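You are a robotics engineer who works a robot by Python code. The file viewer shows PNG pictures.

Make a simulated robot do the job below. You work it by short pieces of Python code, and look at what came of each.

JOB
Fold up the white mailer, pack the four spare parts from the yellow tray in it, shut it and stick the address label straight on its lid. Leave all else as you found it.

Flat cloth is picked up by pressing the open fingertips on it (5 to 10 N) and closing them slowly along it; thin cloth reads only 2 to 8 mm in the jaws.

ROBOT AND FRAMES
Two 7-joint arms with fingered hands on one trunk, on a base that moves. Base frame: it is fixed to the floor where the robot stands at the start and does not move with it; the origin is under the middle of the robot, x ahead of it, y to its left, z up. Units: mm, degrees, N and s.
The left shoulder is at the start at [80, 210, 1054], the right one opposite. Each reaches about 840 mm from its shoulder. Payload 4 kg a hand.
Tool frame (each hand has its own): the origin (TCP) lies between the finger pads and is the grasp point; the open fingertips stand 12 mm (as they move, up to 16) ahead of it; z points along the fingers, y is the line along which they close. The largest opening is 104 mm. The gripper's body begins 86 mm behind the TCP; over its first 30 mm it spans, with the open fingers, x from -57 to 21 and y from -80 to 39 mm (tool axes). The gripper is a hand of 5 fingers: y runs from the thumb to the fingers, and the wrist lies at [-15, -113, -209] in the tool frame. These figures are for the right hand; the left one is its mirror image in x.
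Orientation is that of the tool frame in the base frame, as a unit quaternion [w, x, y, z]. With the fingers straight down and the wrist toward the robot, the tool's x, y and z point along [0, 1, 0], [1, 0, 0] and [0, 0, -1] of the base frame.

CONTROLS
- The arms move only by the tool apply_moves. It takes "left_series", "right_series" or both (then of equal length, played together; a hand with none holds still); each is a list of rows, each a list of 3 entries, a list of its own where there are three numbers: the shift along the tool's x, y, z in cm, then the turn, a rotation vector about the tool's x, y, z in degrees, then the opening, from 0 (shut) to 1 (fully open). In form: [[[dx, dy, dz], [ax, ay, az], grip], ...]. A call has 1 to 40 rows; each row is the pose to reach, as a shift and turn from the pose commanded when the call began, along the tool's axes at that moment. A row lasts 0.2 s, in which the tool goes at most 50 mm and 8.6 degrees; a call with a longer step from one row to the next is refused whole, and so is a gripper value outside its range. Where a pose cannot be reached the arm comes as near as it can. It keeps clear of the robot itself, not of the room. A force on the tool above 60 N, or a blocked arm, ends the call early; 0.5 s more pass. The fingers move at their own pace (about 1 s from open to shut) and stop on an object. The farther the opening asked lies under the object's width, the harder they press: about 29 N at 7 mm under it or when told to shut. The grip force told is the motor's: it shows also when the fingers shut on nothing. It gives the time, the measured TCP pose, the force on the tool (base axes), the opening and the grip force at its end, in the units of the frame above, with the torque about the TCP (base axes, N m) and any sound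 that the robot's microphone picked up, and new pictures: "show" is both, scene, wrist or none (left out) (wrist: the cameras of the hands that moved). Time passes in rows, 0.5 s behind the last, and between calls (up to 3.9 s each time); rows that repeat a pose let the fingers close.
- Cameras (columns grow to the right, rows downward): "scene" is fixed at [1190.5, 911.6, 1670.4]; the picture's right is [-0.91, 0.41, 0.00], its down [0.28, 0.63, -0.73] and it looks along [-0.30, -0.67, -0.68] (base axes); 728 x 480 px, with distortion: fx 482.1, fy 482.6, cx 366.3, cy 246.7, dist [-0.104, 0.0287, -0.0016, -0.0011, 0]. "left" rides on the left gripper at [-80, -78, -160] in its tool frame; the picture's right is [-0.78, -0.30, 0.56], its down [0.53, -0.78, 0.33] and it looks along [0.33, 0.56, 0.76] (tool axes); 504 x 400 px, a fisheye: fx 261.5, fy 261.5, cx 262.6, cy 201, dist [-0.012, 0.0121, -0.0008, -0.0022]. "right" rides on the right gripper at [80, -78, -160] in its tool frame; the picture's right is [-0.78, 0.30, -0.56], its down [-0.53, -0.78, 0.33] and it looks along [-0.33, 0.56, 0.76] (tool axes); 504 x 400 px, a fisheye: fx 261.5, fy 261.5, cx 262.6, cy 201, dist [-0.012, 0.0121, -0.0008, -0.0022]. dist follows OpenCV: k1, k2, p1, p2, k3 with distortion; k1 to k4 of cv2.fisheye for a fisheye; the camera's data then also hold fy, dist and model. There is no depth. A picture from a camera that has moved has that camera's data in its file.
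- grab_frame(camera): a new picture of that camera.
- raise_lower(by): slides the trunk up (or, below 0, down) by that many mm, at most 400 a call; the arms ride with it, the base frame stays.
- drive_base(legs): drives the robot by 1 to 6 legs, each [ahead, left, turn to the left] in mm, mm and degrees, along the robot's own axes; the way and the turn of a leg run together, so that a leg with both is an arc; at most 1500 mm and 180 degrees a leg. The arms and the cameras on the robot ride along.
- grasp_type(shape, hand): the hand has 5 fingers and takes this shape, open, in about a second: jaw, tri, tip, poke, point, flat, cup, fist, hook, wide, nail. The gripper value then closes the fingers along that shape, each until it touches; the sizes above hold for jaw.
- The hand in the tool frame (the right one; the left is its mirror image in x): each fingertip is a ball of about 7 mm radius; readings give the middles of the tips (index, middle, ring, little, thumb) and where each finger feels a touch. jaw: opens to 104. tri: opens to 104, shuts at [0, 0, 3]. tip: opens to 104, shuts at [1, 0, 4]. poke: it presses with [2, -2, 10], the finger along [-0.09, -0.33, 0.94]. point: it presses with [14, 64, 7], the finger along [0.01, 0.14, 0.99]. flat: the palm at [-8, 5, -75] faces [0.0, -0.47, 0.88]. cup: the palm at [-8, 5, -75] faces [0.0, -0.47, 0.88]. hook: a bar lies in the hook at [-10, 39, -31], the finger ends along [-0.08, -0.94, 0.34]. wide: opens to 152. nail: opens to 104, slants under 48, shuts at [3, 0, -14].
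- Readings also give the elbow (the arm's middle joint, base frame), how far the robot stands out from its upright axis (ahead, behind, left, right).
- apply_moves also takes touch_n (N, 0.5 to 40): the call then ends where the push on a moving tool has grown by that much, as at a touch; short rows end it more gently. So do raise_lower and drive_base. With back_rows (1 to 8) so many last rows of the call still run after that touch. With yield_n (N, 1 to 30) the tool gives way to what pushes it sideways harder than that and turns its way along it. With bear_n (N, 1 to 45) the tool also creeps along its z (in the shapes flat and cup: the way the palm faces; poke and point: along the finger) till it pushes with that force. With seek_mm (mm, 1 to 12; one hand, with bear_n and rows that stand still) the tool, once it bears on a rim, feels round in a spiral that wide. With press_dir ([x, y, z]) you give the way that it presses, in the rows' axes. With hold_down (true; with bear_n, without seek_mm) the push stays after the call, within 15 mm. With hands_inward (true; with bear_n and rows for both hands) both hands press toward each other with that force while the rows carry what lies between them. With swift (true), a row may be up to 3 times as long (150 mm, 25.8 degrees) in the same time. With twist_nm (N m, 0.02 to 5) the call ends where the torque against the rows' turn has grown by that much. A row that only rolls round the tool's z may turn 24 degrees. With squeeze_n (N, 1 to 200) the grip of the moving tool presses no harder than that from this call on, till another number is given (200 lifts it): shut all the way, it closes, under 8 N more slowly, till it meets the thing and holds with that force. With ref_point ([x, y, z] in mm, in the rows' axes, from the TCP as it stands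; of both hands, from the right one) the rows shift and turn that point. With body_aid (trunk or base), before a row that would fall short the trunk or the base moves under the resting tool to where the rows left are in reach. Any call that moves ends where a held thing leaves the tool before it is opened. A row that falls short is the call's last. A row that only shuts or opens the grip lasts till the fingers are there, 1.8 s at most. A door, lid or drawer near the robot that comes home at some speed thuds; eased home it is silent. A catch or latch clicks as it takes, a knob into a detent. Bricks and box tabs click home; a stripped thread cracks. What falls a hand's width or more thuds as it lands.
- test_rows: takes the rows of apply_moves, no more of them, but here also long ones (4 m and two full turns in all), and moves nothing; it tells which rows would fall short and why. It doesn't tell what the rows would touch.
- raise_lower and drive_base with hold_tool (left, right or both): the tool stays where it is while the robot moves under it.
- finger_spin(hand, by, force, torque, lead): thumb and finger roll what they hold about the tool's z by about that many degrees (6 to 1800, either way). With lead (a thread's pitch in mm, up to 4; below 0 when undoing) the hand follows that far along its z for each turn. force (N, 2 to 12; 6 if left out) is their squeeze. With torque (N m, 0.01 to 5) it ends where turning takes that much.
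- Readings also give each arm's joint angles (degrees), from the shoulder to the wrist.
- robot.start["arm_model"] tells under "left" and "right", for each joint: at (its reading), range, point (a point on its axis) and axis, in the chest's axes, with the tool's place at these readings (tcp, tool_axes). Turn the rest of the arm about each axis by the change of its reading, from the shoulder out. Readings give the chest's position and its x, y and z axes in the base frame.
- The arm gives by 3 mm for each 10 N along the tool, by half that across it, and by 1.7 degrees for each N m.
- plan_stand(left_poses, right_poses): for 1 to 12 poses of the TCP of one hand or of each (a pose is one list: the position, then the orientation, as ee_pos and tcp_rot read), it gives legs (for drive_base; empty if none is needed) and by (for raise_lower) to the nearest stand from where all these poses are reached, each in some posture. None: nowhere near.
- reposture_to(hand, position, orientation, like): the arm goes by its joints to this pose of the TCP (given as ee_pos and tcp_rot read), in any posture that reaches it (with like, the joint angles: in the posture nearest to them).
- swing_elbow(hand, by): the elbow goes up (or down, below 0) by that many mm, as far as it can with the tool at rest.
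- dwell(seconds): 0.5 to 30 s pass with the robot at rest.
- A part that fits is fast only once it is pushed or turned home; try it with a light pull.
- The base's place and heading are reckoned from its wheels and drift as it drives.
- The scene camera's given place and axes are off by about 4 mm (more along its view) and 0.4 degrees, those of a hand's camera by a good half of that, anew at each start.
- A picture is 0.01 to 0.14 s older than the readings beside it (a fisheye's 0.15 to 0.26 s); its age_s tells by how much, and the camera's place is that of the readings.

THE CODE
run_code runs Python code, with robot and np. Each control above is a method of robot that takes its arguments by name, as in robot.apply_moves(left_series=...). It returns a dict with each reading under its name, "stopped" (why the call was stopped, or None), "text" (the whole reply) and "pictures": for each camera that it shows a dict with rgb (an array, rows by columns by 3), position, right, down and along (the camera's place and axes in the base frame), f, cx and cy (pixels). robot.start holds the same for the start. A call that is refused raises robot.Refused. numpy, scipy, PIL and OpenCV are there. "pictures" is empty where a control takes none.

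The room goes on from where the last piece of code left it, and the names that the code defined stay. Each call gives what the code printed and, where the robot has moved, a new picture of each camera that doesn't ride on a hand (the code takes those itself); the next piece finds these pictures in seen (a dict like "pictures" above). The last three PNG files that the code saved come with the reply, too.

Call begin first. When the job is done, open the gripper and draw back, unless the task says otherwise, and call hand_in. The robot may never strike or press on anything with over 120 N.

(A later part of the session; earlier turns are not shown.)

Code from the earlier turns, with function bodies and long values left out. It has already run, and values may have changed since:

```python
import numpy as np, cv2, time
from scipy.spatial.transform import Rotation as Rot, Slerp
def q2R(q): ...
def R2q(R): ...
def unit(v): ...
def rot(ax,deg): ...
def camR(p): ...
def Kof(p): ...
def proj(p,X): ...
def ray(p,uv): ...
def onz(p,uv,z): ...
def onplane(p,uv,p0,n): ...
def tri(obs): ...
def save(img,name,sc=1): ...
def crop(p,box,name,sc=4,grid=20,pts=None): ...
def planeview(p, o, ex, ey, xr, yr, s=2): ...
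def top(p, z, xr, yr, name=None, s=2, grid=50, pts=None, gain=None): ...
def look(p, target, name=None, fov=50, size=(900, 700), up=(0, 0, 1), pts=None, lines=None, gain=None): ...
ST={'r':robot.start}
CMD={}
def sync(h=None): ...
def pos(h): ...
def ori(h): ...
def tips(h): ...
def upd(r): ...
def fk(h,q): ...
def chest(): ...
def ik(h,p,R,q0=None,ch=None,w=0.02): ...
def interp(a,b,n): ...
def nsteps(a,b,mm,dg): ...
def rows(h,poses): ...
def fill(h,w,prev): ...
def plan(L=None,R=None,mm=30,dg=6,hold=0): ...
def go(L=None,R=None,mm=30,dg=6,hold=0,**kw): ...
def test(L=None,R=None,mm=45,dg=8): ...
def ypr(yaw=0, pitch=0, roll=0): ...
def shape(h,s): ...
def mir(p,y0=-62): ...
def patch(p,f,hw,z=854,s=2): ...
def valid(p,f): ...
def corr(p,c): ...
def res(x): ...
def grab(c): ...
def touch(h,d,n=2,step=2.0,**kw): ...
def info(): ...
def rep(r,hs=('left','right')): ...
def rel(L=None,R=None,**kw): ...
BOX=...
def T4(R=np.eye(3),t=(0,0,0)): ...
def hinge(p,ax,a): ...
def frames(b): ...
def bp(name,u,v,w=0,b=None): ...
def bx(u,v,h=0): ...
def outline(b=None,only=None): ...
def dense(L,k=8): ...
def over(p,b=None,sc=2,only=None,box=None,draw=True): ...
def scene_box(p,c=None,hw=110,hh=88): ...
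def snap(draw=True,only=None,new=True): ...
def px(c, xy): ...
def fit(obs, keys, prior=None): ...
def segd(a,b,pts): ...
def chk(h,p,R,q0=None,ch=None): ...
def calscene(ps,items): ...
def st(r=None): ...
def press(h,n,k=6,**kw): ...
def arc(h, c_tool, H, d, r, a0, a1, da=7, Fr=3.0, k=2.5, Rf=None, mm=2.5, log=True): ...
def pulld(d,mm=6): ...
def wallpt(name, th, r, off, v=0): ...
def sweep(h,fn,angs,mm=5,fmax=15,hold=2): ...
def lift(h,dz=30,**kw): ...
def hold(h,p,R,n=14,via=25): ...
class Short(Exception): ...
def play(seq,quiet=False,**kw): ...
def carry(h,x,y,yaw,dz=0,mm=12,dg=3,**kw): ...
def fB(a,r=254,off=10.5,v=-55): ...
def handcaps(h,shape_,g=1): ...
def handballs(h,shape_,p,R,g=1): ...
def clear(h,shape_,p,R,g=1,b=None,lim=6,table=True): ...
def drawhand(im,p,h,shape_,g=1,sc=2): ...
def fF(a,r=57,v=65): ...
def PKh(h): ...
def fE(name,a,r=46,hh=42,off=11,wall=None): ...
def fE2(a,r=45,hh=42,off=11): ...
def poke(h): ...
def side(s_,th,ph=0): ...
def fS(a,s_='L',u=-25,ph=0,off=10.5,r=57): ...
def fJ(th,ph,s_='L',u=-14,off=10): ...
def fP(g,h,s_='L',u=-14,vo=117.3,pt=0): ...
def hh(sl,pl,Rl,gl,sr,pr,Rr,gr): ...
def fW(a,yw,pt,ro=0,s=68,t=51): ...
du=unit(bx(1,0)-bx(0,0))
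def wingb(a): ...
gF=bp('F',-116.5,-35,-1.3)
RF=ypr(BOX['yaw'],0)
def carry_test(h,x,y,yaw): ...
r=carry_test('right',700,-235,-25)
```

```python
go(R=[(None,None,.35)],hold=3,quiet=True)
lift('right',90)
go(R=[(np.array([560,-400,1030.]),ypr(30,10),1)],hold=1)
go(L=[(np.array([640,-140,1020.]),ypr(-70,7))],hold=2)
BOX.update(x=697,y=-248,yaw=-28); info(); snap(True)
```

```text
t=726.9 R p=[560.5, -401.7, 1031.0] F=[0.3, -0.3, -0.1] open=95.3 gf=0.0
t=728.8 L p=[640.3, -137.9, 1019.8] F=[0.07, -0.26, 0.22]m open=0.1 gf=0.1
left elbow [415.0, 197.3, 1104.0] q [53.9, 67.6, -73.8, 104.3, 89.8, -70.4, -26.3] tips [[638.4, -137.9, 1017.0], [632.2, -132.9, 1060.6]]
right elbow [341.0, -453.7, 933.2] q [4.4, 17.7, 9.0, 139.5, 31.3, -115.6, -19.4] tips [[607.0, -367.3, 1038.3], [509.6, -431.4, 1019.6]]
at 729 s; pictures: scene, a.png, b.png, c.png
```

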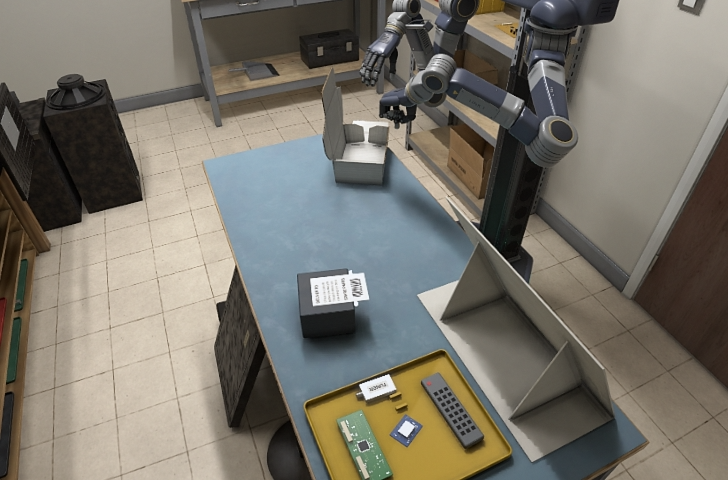

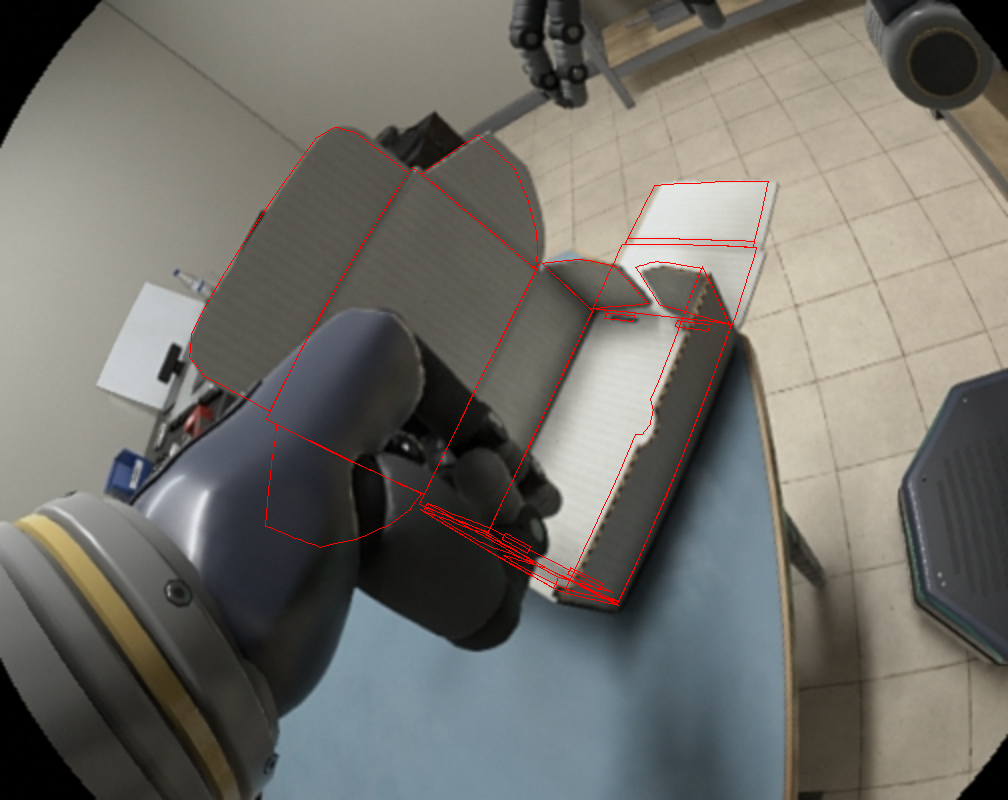

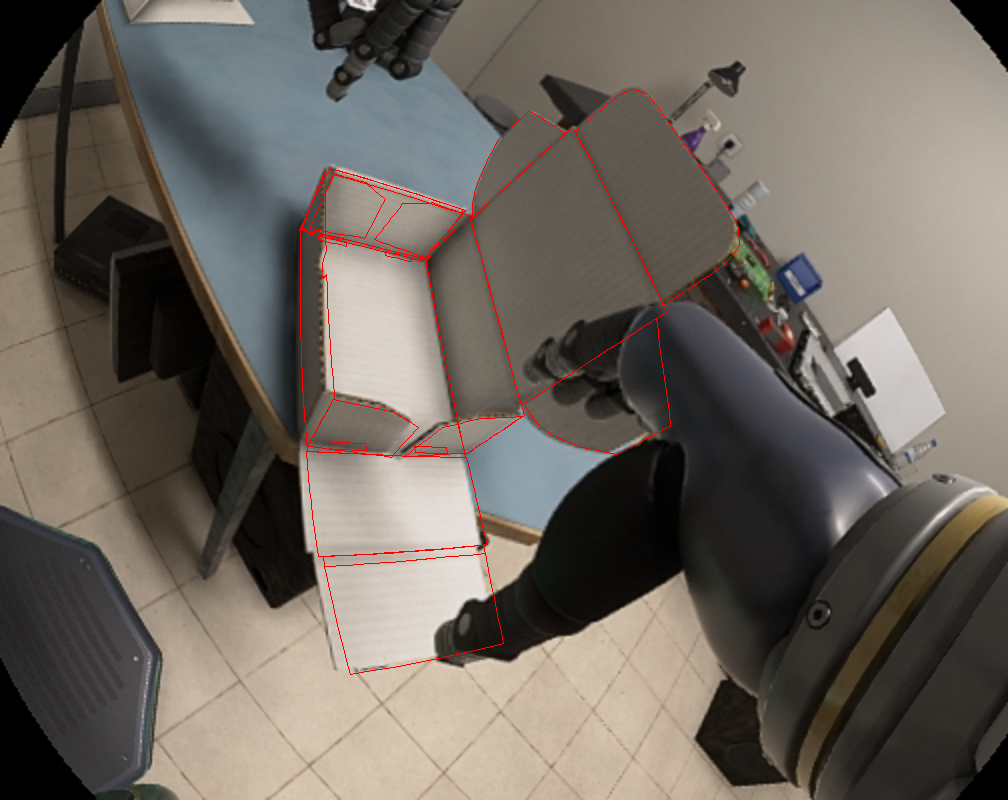

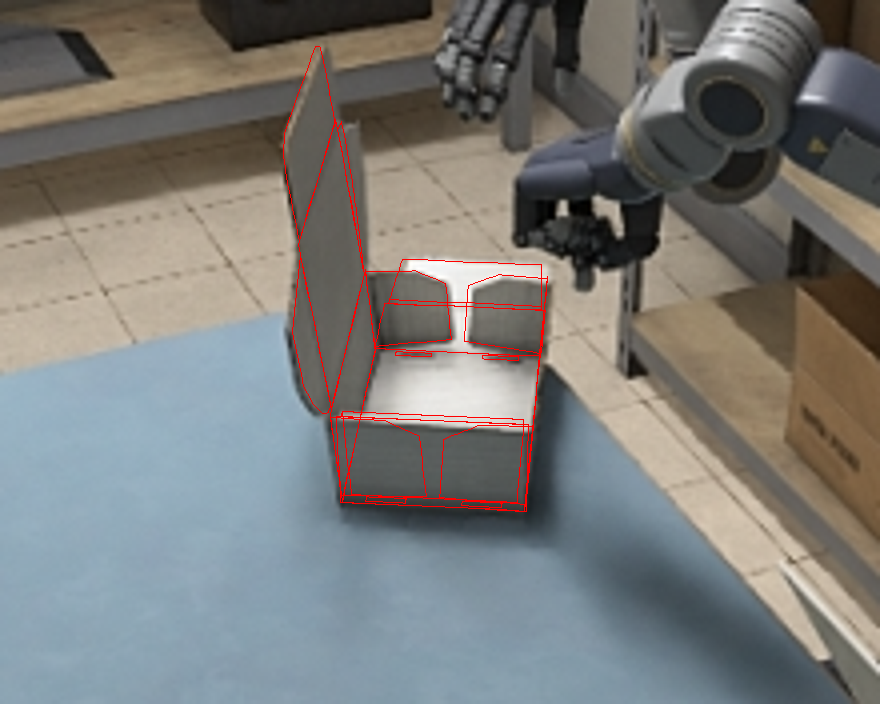

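```python
fit([('SR',-67.5,-181,px('right',(305,551))),('SR',67.5,-181,px('right',(479,537))),('IR',-60.5,-258.5,px('right',(335,668))),('base',-66.5,-107.5,px('right',(301,446))),
     ('SR',-67.5,-181,px('left',(767,250))),('IR',-60.5,-258.5,px('left',(780,183))),('IR',60.5,-258.5,px('left',(662,183))),('F',-139.5,-105,px('left',(711,273))),('base',66.5,107.5,px('right',(428,259))),('base',-66.5,107.5,px('right',(302,229))),('F',-139.5,105,px('right',(326,169))),
     ('FR',-70.5,-167,px('right',(395,458))),('BR',70.5,-167,px('right',(398,456))),('BR',70.5,-167,px('left',(650,303))),('FR',-70.5,-167,px('left',(662,305)))],['x','y','yaw','F','SR','FR','BR'])
snap(True,new=False)
du=unit(bx(1,0)-bx(0,0)); dv=unit(bx(0,1)-bx(0,0))
q=[84,75,-80,133,63,-64,29]
for a in (-8,0,30,60,90):
    w=fS(a,'R',u=-10); q=chk('right',*w,q0=q); print('   ',np.round(w[0]),clear('right','nail',*w,b=side('R',max(a,0))))
for ph in (30,65):
    w=fS(90,'R',u=-10,ph=ph); q=chk('right',*w,q0=q); print('   ',np.round(w[0]),clear('right','nail',*w,b=side('R',90,ph)))
```

```text
{'x': 697.5, 'y': -245.7, 'yaw': -29.9, 'F': 83.7, 'SR': 0.5, 'FR': 80.8, 'BR': 81.7} res [1.6 4.1 0.8 0.3 2.3 1.7 0.6 0.3 0.5 1.5 1.3 4.5 0.8 1.6 1.4]
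right q [ 106.   35. -108.   95.   92.  -59.  -78.] err 0.0 0.0 elbow [ 205. -618.  982.] wrist [ 505. -593.  968.] board gap 837
    [ 586. -422.  823.] m1-IR:-8 m2-IR:-8 i2-SR:-7 i2-PR:-6 i2-IR:-5 r1-IR:-4 r2-IR:-4 i1-SR:-1 m0-IR:2 i1-PR:2 t0-IR:3 m0-PR:3 l1-IR:4 m1-PR:4 l2-IR:5
right q [ 106.   36. -107.   98.   92.  -60.  -75.] err 0.0 0.0 elbow [ 204. -624.  987.] wrist [ 503. -595.  987.] board gap 837
    [ 584. -424.  842.] t2-IR:0 t1-IR:2
right q [ 98.  42. -99. 109.  90. -61. -59.] err 0.0 0.0 elbow [ 225. -652. 1004.] wrist [ 512. -581. 1061.] board gap 837
    [ 591. -413.  911.] t2-IR:-0
right q [ 78.  50. -88. 113.  82. -59. -35.] err 0.0 0.0 elbow [ 299. -681. 1030.] wrist [ 541. -530. 1127.] board gap 799
    [ 614. -373.  963.] t2-IR:-0
right q [ 55.  58. -81. 108.  74. -60. -15.] err 0.0 0.0 elbow [ 399. -674. 1066.] wrist [ 583. -457. 1164.] board gap 723
    [ 647. -315.  983.] t2-IR:-0
right q [ 45.  62. -80. 103.  71. -61.  -9.] err 0.0 0.0 elbow [ 442. -655. 1082.] wrist [ 605. -418. 1170.] board gap 682
    [ 663. -289.  978.] t2-IR:-0
right q [ 38.  62. -81.  97.  68. -60.  -7.] err 0.0 0.0 elbow [ 468. -632. 1084.] wrist [ 625. -385. 1153.] board gap 644
    [ 677. -263.  954.] t2-IR:0
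at 729 s; pictures: a.png, b.png, c.png
```

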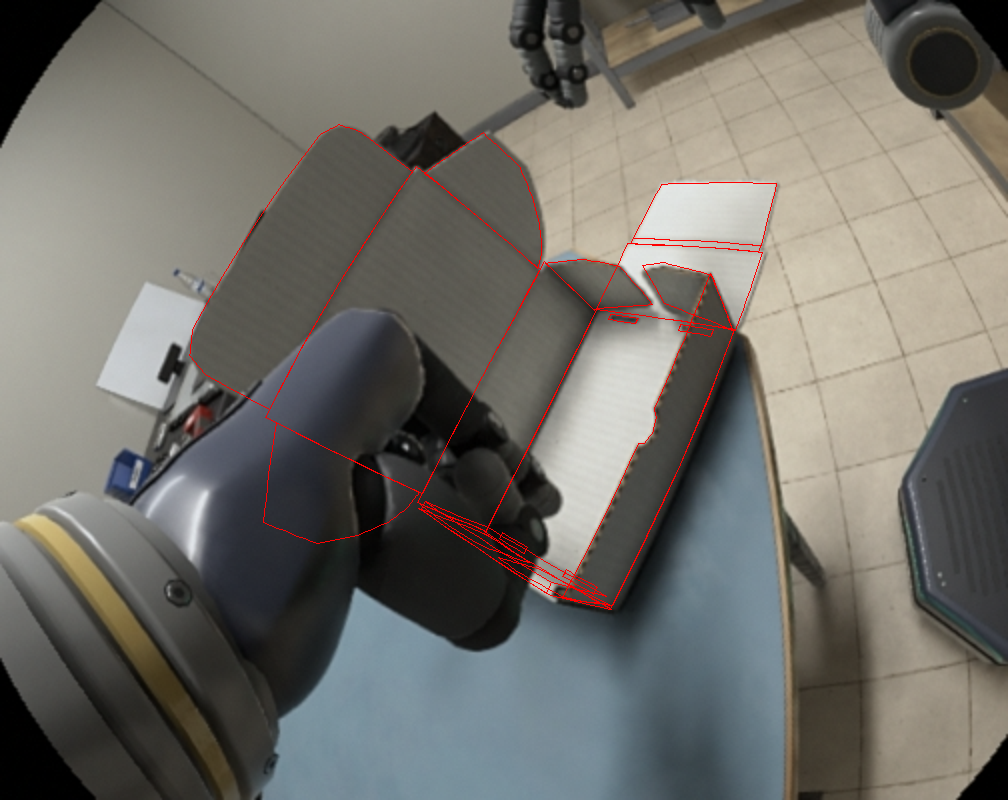

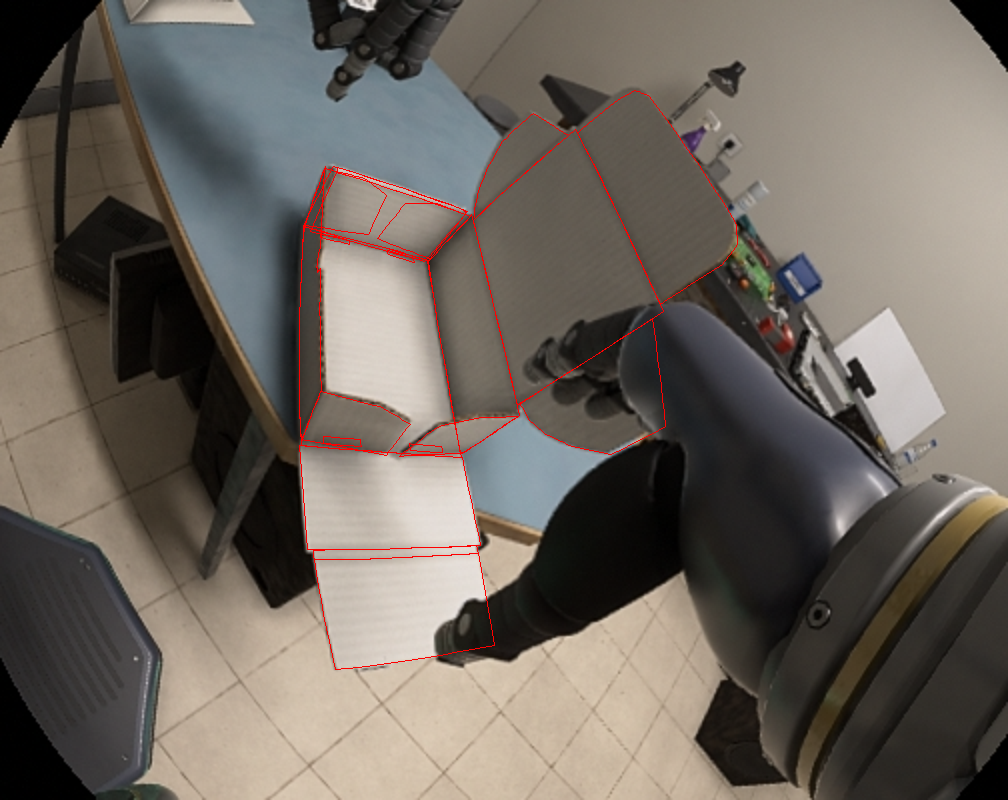

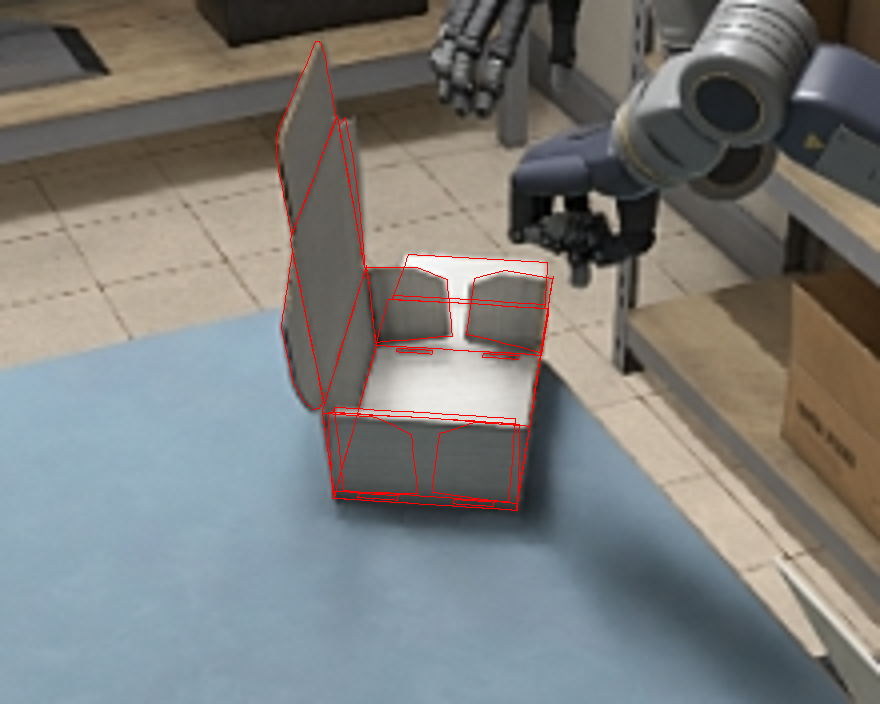

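```python
BOX.update(SR=0,F=85)
HL=(bx(-5,38,9.5),ypr(BOX['yaw']-52,7)); print(clear('left','poke',*HL,lim=10))
test(L=[(HL[0]+[0,0,130],HL[1]),HL])
w0=fS(0,'R',u=-10); up=(w0[0]-dv*45+[0,0,130],w0[1])
shape('right','nail'); go(R=[(None,None,.45)],hold=3,quiet=True)
print(ST['r']['right_fingertips'])
def R2q_(R): x,y,z,w=Rot.from_matrix(R).as_quat(); return [float(w),float(x),float(y),float(z)]
def repost(h,p,R,like=None):
    kw={} if like is None else dict(like=[float(x) for x in like])
    r=upd(robot.reposture_to(hand=h,position=[float(x) for x in p],orientation=R2q_(R),**kw)); sync(); rep(r,[h]); info(); return r
q=chk('right',*up,q0=[100,40,-100,105,90,-60,-65])
try: repost('right',*up,like=q)
except Exception as e: print(e)
```

```text
i2-base:-2 i2-table:0
every row is in reach
left fingertips at the last pose, as now bent (base frame): [[710.0, -210.0, 860.0], [720.0, -200.0, 909.0], [735.0, -193.0, 916.0], [747.0, -189.0, 922.0], [705.0, -204.0, 903.0]]
[[1.2, 30.6, -14.1], [-8.9, -4.4, -47.1], [-25.1, -6.6, -56.1], [-37.4, -7.7, -62.3], [1.7, -31.1, -14.1]]
right q [104.  49. -90. 113. 102. -70. -59.] err 0.0 0.0 elbow [ 196. -668. 1028.] wrist [ 481. -634. 1117.] board gap 837
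t=737.8 R p=[561.9, -463.7, 972.5] F=[0.6, -0.6, -0.1] open=48.2 gf=0.1
left elbow [415.5, 199.0, 1104.0] q [53.9, 67.4, -74.0, 104.2, 89.6, -70.3, -26.4] tips [[637.9, -138.8, 1016.6], [631.7, -133.8, 1060.2]]
right elbow [198.8, -653.5, 1016.1] q [104.6, 45.7, -88.0, 113.1, 99.7, -73.2, -58.6] tips [[572.0, -443.8, 997.7], [543.4, -492.4, 972.8]]
at 738 s; pictures: scene
```

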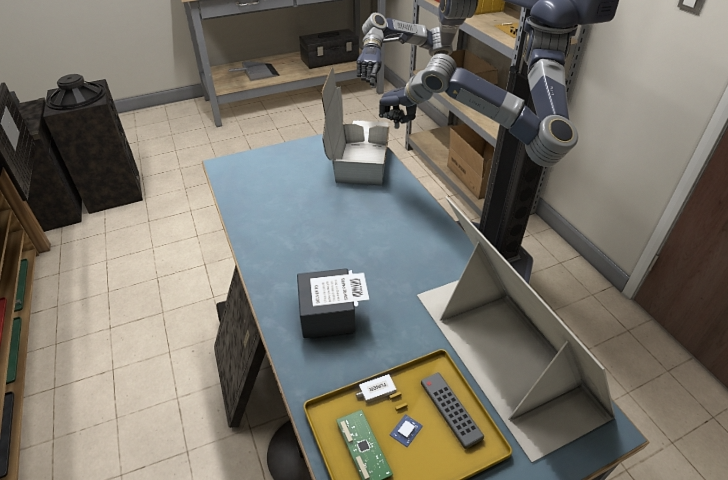

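```python
go(L=[(HL[0]+[0,0,130],HL[1])],quiet=True)
hold('left',*HL,n=14)
out=(w0[0]-dv*34+[0,0,-2],w0[1])
print(clear('right','nail',*out,lim=8),'|',clear('right','nail',w0[0]+[0,0,-2],w0[1],lim=8))
test(R=[out,w0]+[fS(a,'R',u=-10) for a in (20,45,70,90)]+[fS(90,'R',u=-10,ph=p) for p in (30,65)])
go(R=[(out[0]+[0,0,30],out[1]),out],mm=15,hold=2)
info(); snap(True)
```

```text
t=743.2 L p=[711.6, -210.3, 862.0] F=[-0.19, 1.02, 12.68]m open=0.1 gf=0.0
  left_still pressing with: 14
  left_touch: [[-4.8, 3.0, 10.2], None, None, None, None]
i2-IR:4 m1-IR:6 m2-IR:7 | t2-IR:2 t1-IR:3 i2-IR:4 i2-PR:4 m1-IR:6 m2-IR:7 i2-SR:7
every row is in reach
right fingertips at the last pose, as now bent (base frame): [[691.0, -237.0, 972.0], [681.0, -274.0, 1001.0], [693.0, -286.0, 1010.0], [702.0, -293.0, 1016.0], [660.0, -290.0, 966.0]]
t=745.9 R p=[566.5, -453.5, 840.2] F=[-0.03, -0.17, -0.47]m open=48.2 gf=0.1
  left_still pressing with: 14
  left_touch: [[-4.8, 2.6, 10.1], None, None, None, None]
left elbow [466.6, 110.7, 1049.4] q [31.6, 55.4, -76.9, 69.8, 89.5, -60.6, -57.7] tips [[711.7, -210.7, 859.8], [705.5, -203.3, 902.1]]
right elbow [198.1, -680.7, 1042.9] q [103.8, 51.4, -114.8, 97.4, 111.1, -50.2, -84.4] tips [[576.6, -433.8, 865.7], [548.0, -482.2, 840.2]]
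at 746 s; pictures: scene, a.png, b.png, c.png
```

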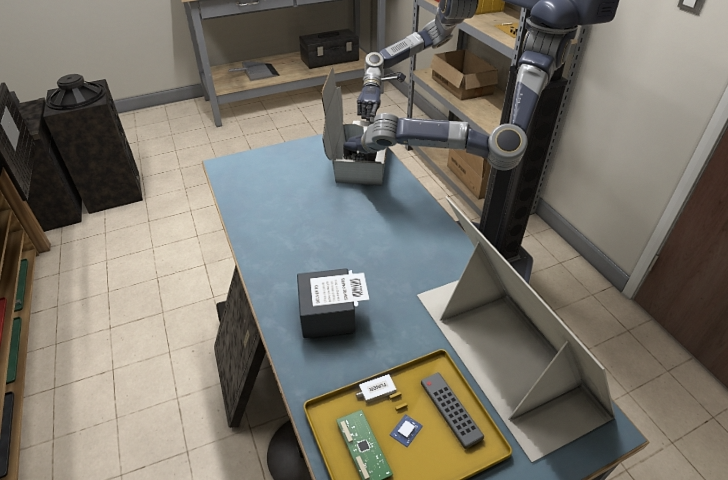

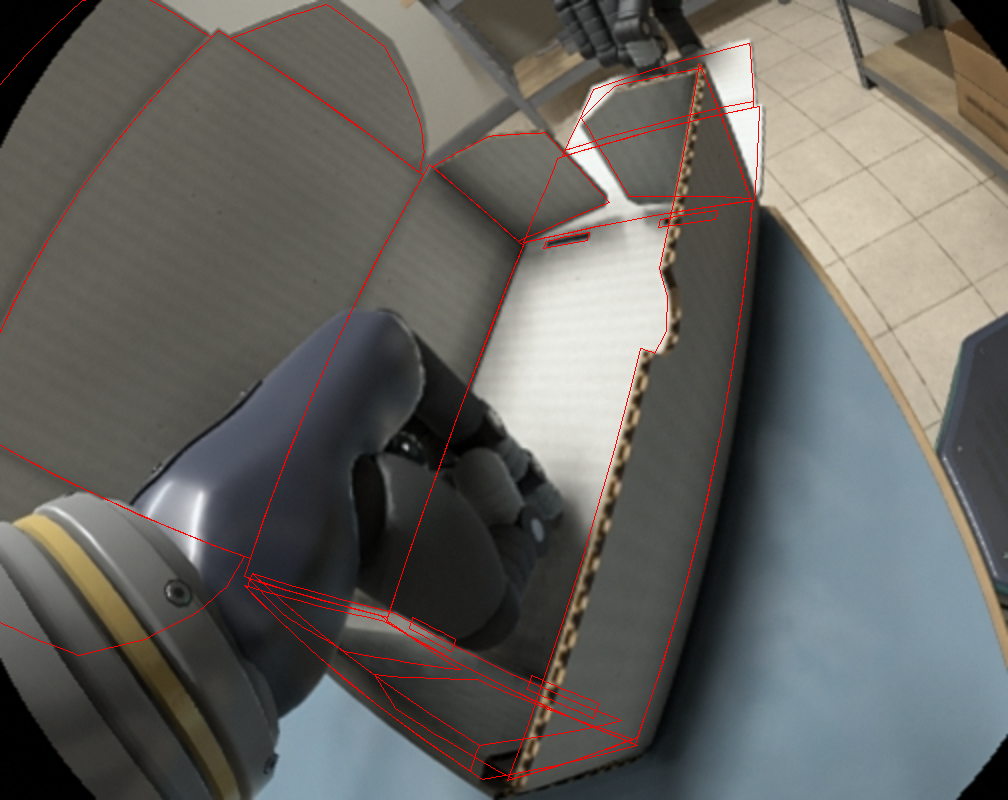

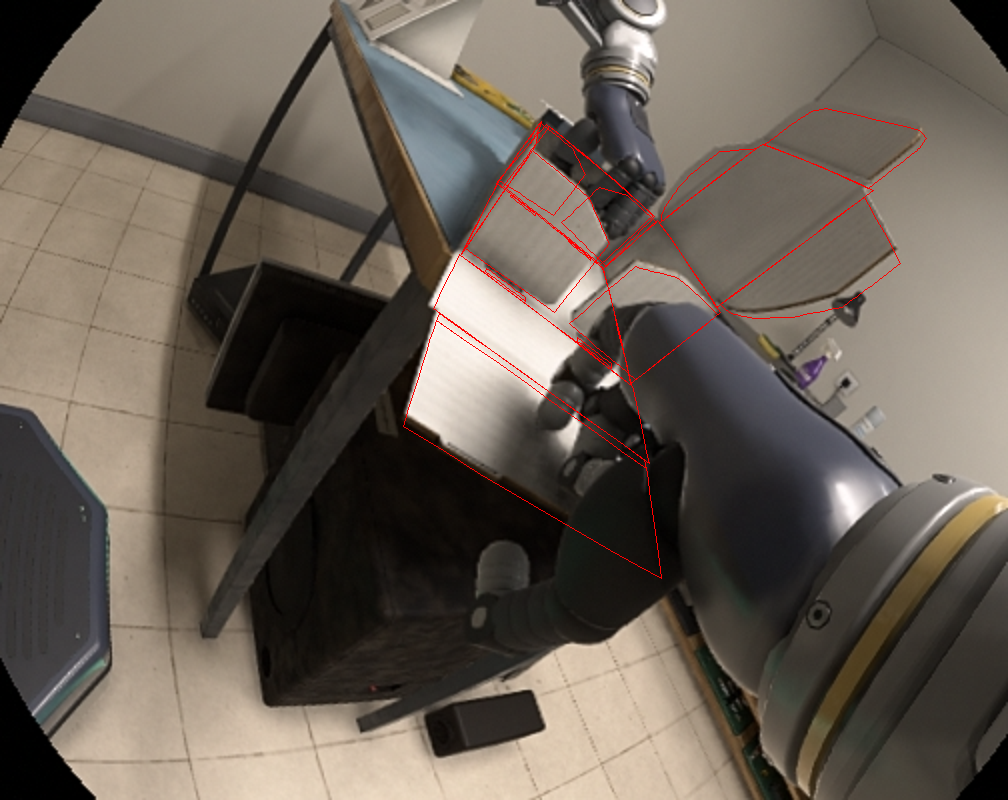

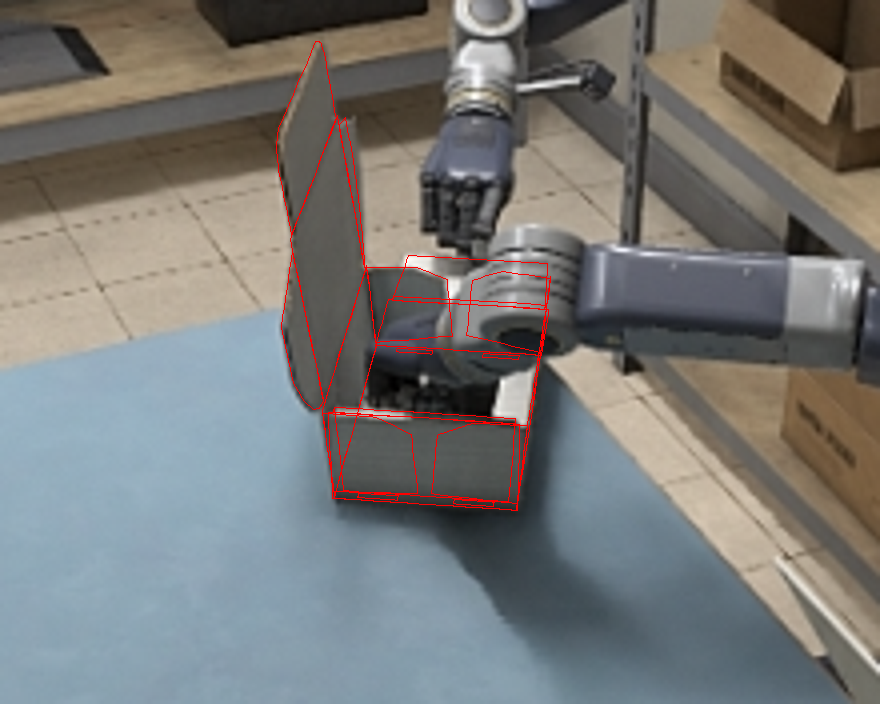

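```python
ok=sweep('right',lambda d:(w0[0]-dv*d+[0,0,-2],w0[1]),[18,0],fmax=3,mm=4)
if ok: ok=sweep('right',lambda a:fS(a,'R',u=-10),[8,20,35,50],fmax=5,mm=8)
BOX.update(side('R',48)); info(); snap(True)
```

```text
a 18 F [-0.2 -0.1 -0.1] |F| 0.2 e [-0.4 -0.1  0.7] [] | o [1.6, -3.81, 11.72] 
a 0 F [ 0.1 -0.1  0.1] |F| 0.2 e [-0.7  0.5 -0.1] [] | o [-3.05, 6.5, 15.37] 
a 8 F [-0.2  0.2 -0.4] |F| 0.5 e [ 0.7  0.1 -1. ] [(4, [0.8, -27.2, -20.3])] | o [-1.25, 4.7, 14.73] 
a 20 F [-0.2  0.1 -0.7] |F| 0.7 e [ 0.7 -1.  -1. ] [(4, [1.4, -26.1, -19.1])] | o [-0.26, 2.69, 13.55] 
a 35 F [ 0.1 -0.3 -0.8] |F| 0.8 e [-1.5  0.4  0.2] [(4, [2.2, -24.5, -17.3])] | o [1.94, -4.05, 12.15] 
a 50 F [-0.2 -0.6 -0.5] |F| 0.8 e [0.  0.2 0. ] [(4, [0.7, -24.4, -16.4])] | o [-2.41, 2.67, 15.35] 
left elbow [464.0, 113.3, 1051.2] q [31.6, 55.1, -76.7, 69.5, 89.0, -61.0, -57.9] tips [[707.8, -201.7, 859.9], [704.4, -198.5, 900.0]]
right elbow [293.3, -736.6, 1131.1] q [81.4, 71.0, -105.9, 112.2, 104.5, -35.1, -47.1] tips [[615.6, -367.4, 972.3], [587.1, -417.9, 950.8]]
at 760 s; pictures: scene, a.png, b.png, c.png
```

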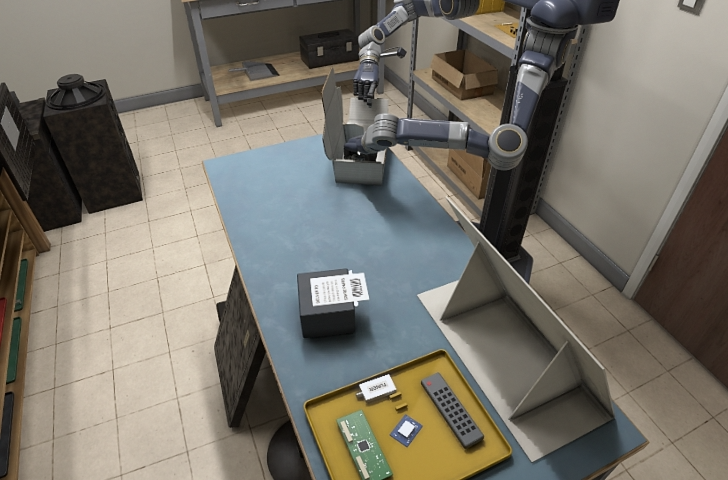

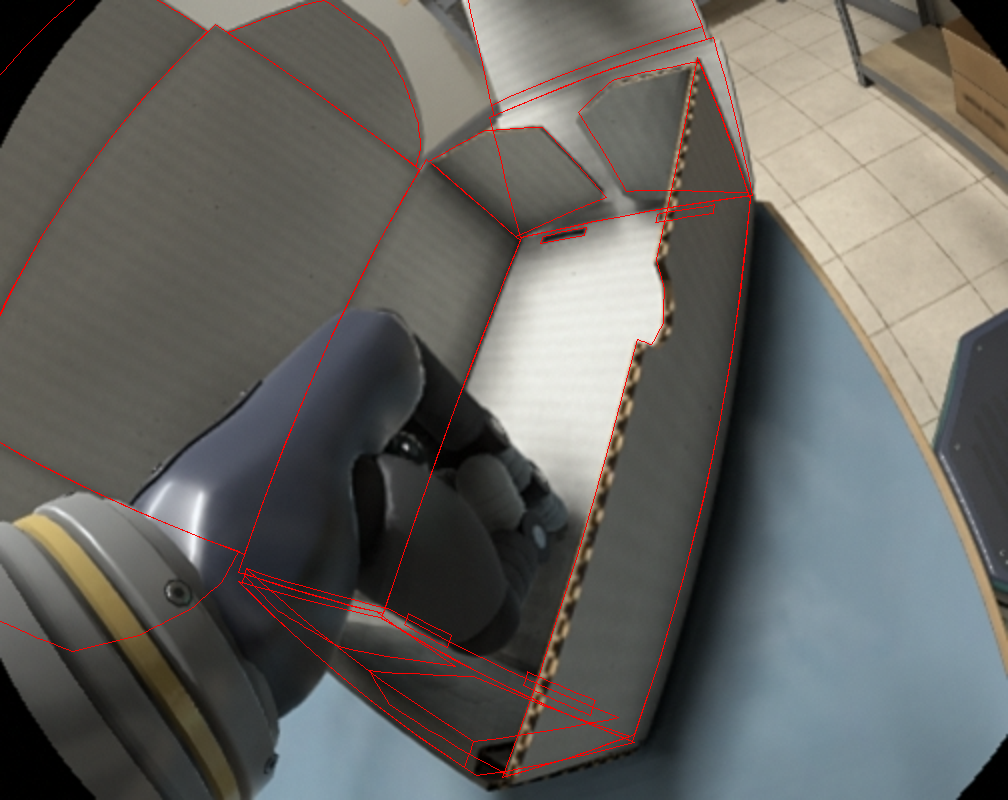

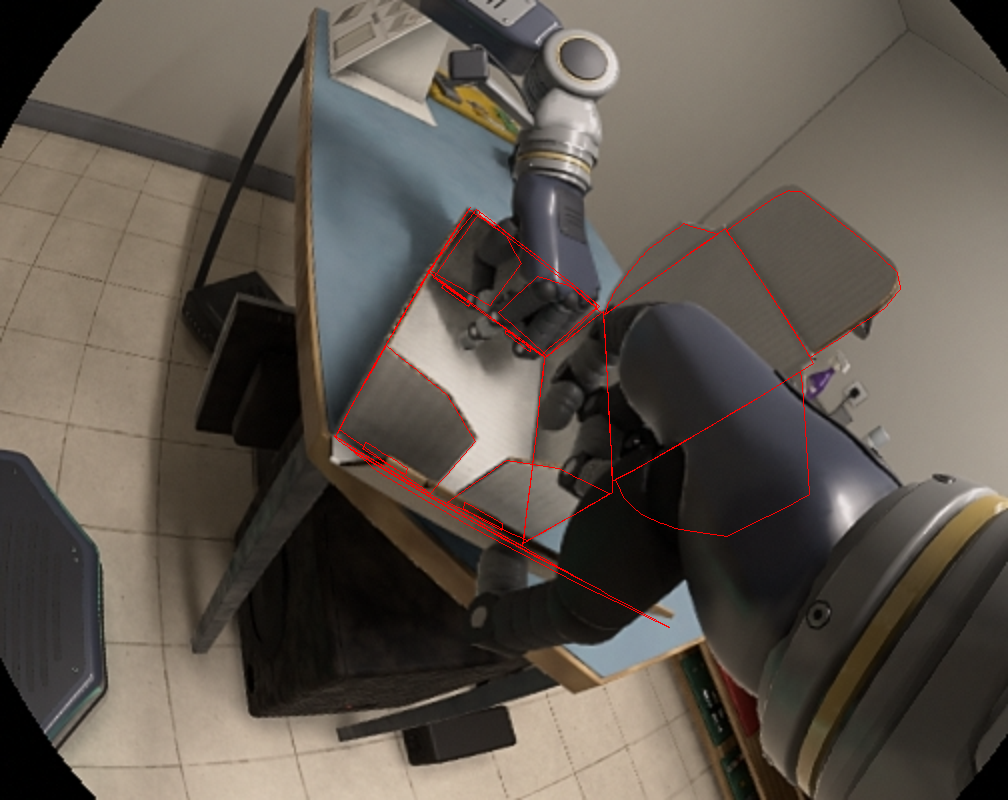

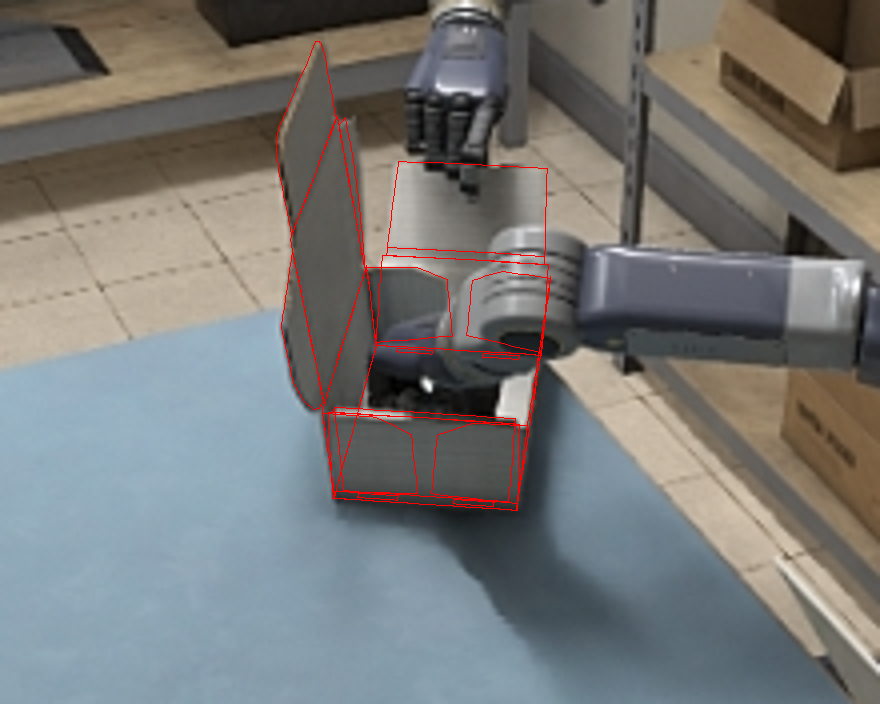

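```python
ok=sweep('right',lambda a:fS(a,'R',u=-10),[65,80,90],fmax=5,mm=8)
if ok: ok=sweep('right',lambda p:fS(90,'R',u=-10,ph=p),[15,30],fmax=6,mm=8)
BOX.update(side('R',90,30)); BOX.update(FR=88,BR=88); info(); snap(True)
print(hh('poke',pos('left'),ori('left'),1,'nail',*fS(90,'R',u=-10,ph=65),1))
```

```text
a 65 F [-0.5 -0.1 -0.3] |F| 0.6 e [ 0.7 -0.7 -1. ] [(4, [1.3, -23.0, -15.1])] | o [0.26, 2.4, 13.17] 
a 80 F [-0.5 -0.6 -0.1] |F| 0.7 e [ 0.4 -0.8 -0.6] [(4, [0.6, -24.7, -12.7])] | o [2.83, -4.11, 12.33] 
a 90 F [-0.9 -0.6 -0.3] |F| 1.1 e [ 0.6  0.5 -0.6] [(4, [-0.6, -26.8, -9.9])] | o [0.59, -0.89, 14.49] 
a 15 F [-0.  -0.5 -0.3] |F| 0.6 e [1.6 0.3 0.2] [(4, [-2.2, -25.8, -6.4])] | o [-0.37, 0.24, 14.41] 
a 30 F [-0.7 -0.7  0.2] |F| 1.0 e [-0.7  0.4 -0.2] [(4, [-2.7, -28.0, -6.1])] | o [-1.53, 2.26, 13.33] 
left elbow [469.2, 116.6, 1049.0] q [31.8, 55.8, -77.0, 70.3, 89.6, -61.0, -57.2] tips [[709.9, -210.8, 860.6], [704.4, -202.5, 904.6]]
right elbow [467.1, -680.2, 1229.1] q [45.1, 91.0, -101.9, 103.7, 89.6, -33.4, -2.4] tips [[674.9, -262.9, 995.7], [643.9, -316.0, 986.6]]
palm-i1:6
at 769 s; pictures: scene, a.png, b.png, c.png
```

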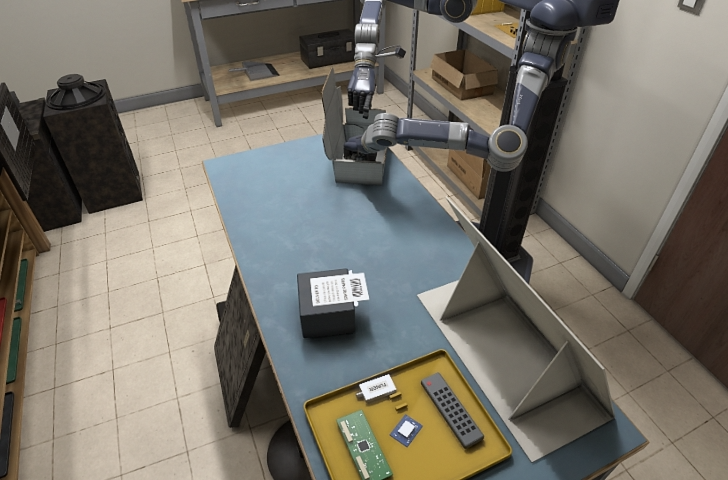

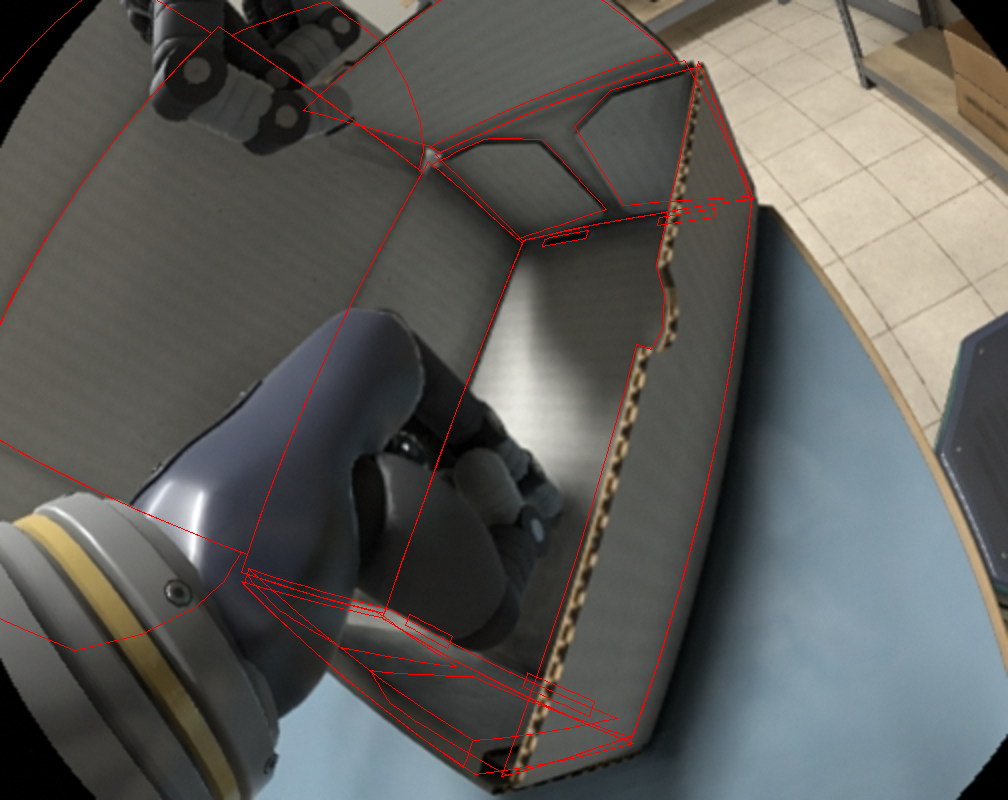

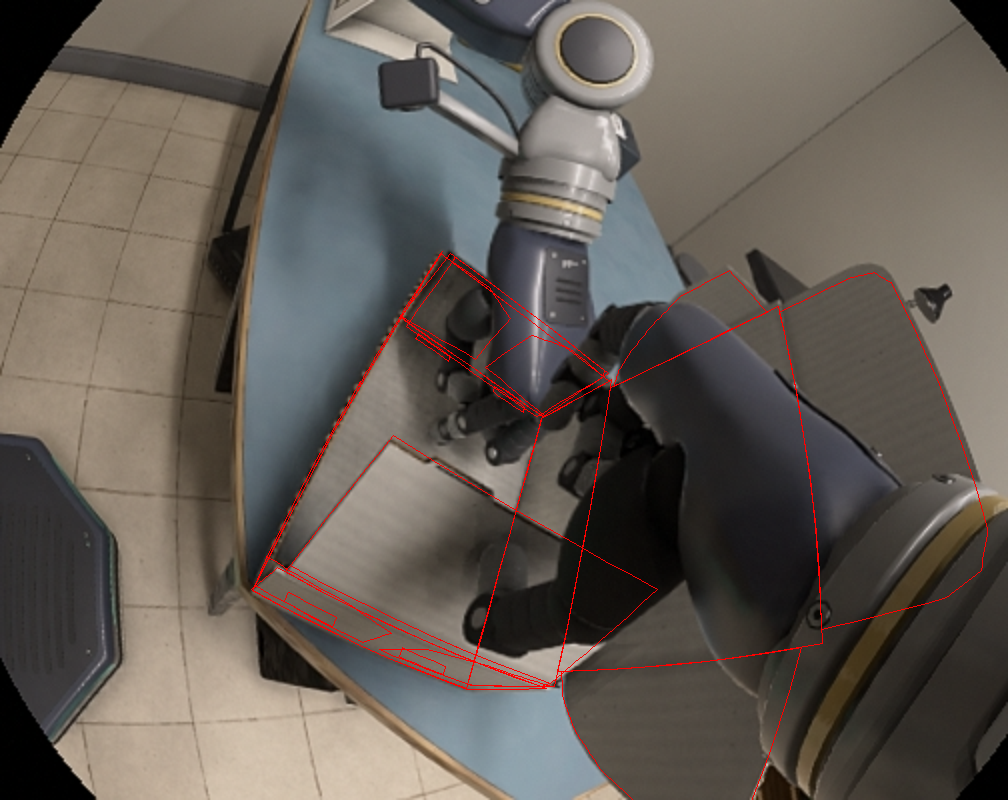

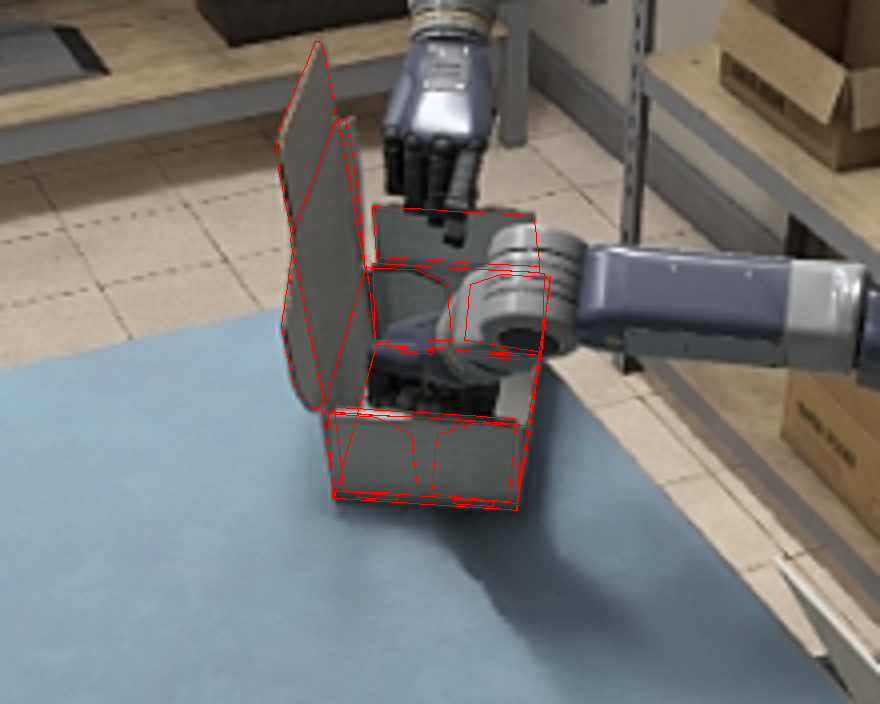

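```python
print(hh('poke',pos('left'),ori('left'),1,'nail',*fS(90,'R',u=-10,ph=54),1))
ok=sweep('right',lambda p:fS(90,'R',u=-10,ph=p),[43,54],fmax=6,mm=8)
go(R=[(CMD['right'][0]+[0,0,30]-dv*8,),(CMD['right'][0]+[0,0,85]-dv*30,)],mm=10,hold=2)
go(R=[(None,None,1)],hold=2,quiet=True); shape('right','jaw')
BOX.update(side('R',62,25)); info(); snap(True)
```

```text
palm-i1:17
a 43 F [-0.8 -1.9  1.2] |F| 2.4 e [ 1.1  1.2 -0.1] [(4, [-2.2, -25.3, -6.1])] | o [-2.04, 2.81, 13.83] 
a 54 F [-0.3 -1.   1.1] |F| 1.5 e [-0.1  1.3  0.1] [(4, [-3.1, -25.4, -6.0])] | o [-1.73, 3.44, 14.79] 
t=773.7 R p=[659.7, -296.9, 1047.4] F=[0.27, 0.21, 0.21]m open=47.6 gf=0.0
  left_still pressing with: 14
  left_touch: [[-4.7, 4.4, 10.9], None, None, None, None]
left elbow [467.7, 116.5, 1046.9] q [31.8, 55.9, -76.9, 70.7, 89.4, -60.8, -56.7] tips [[708.3, -209.4, 859.8], [704.3, -201.5, 902.0]]
right elbow [458.1, -679.9, 1267.1] q [46.4, 99.6, -91.4, 104.2, 101.4, -44.3, -3.7] tips [[683.1, -243.7, 1050.4], [629.7, -348.0, 1040.4]]
at 781 s; pictures: scene, a.png, b.png, c.png
```

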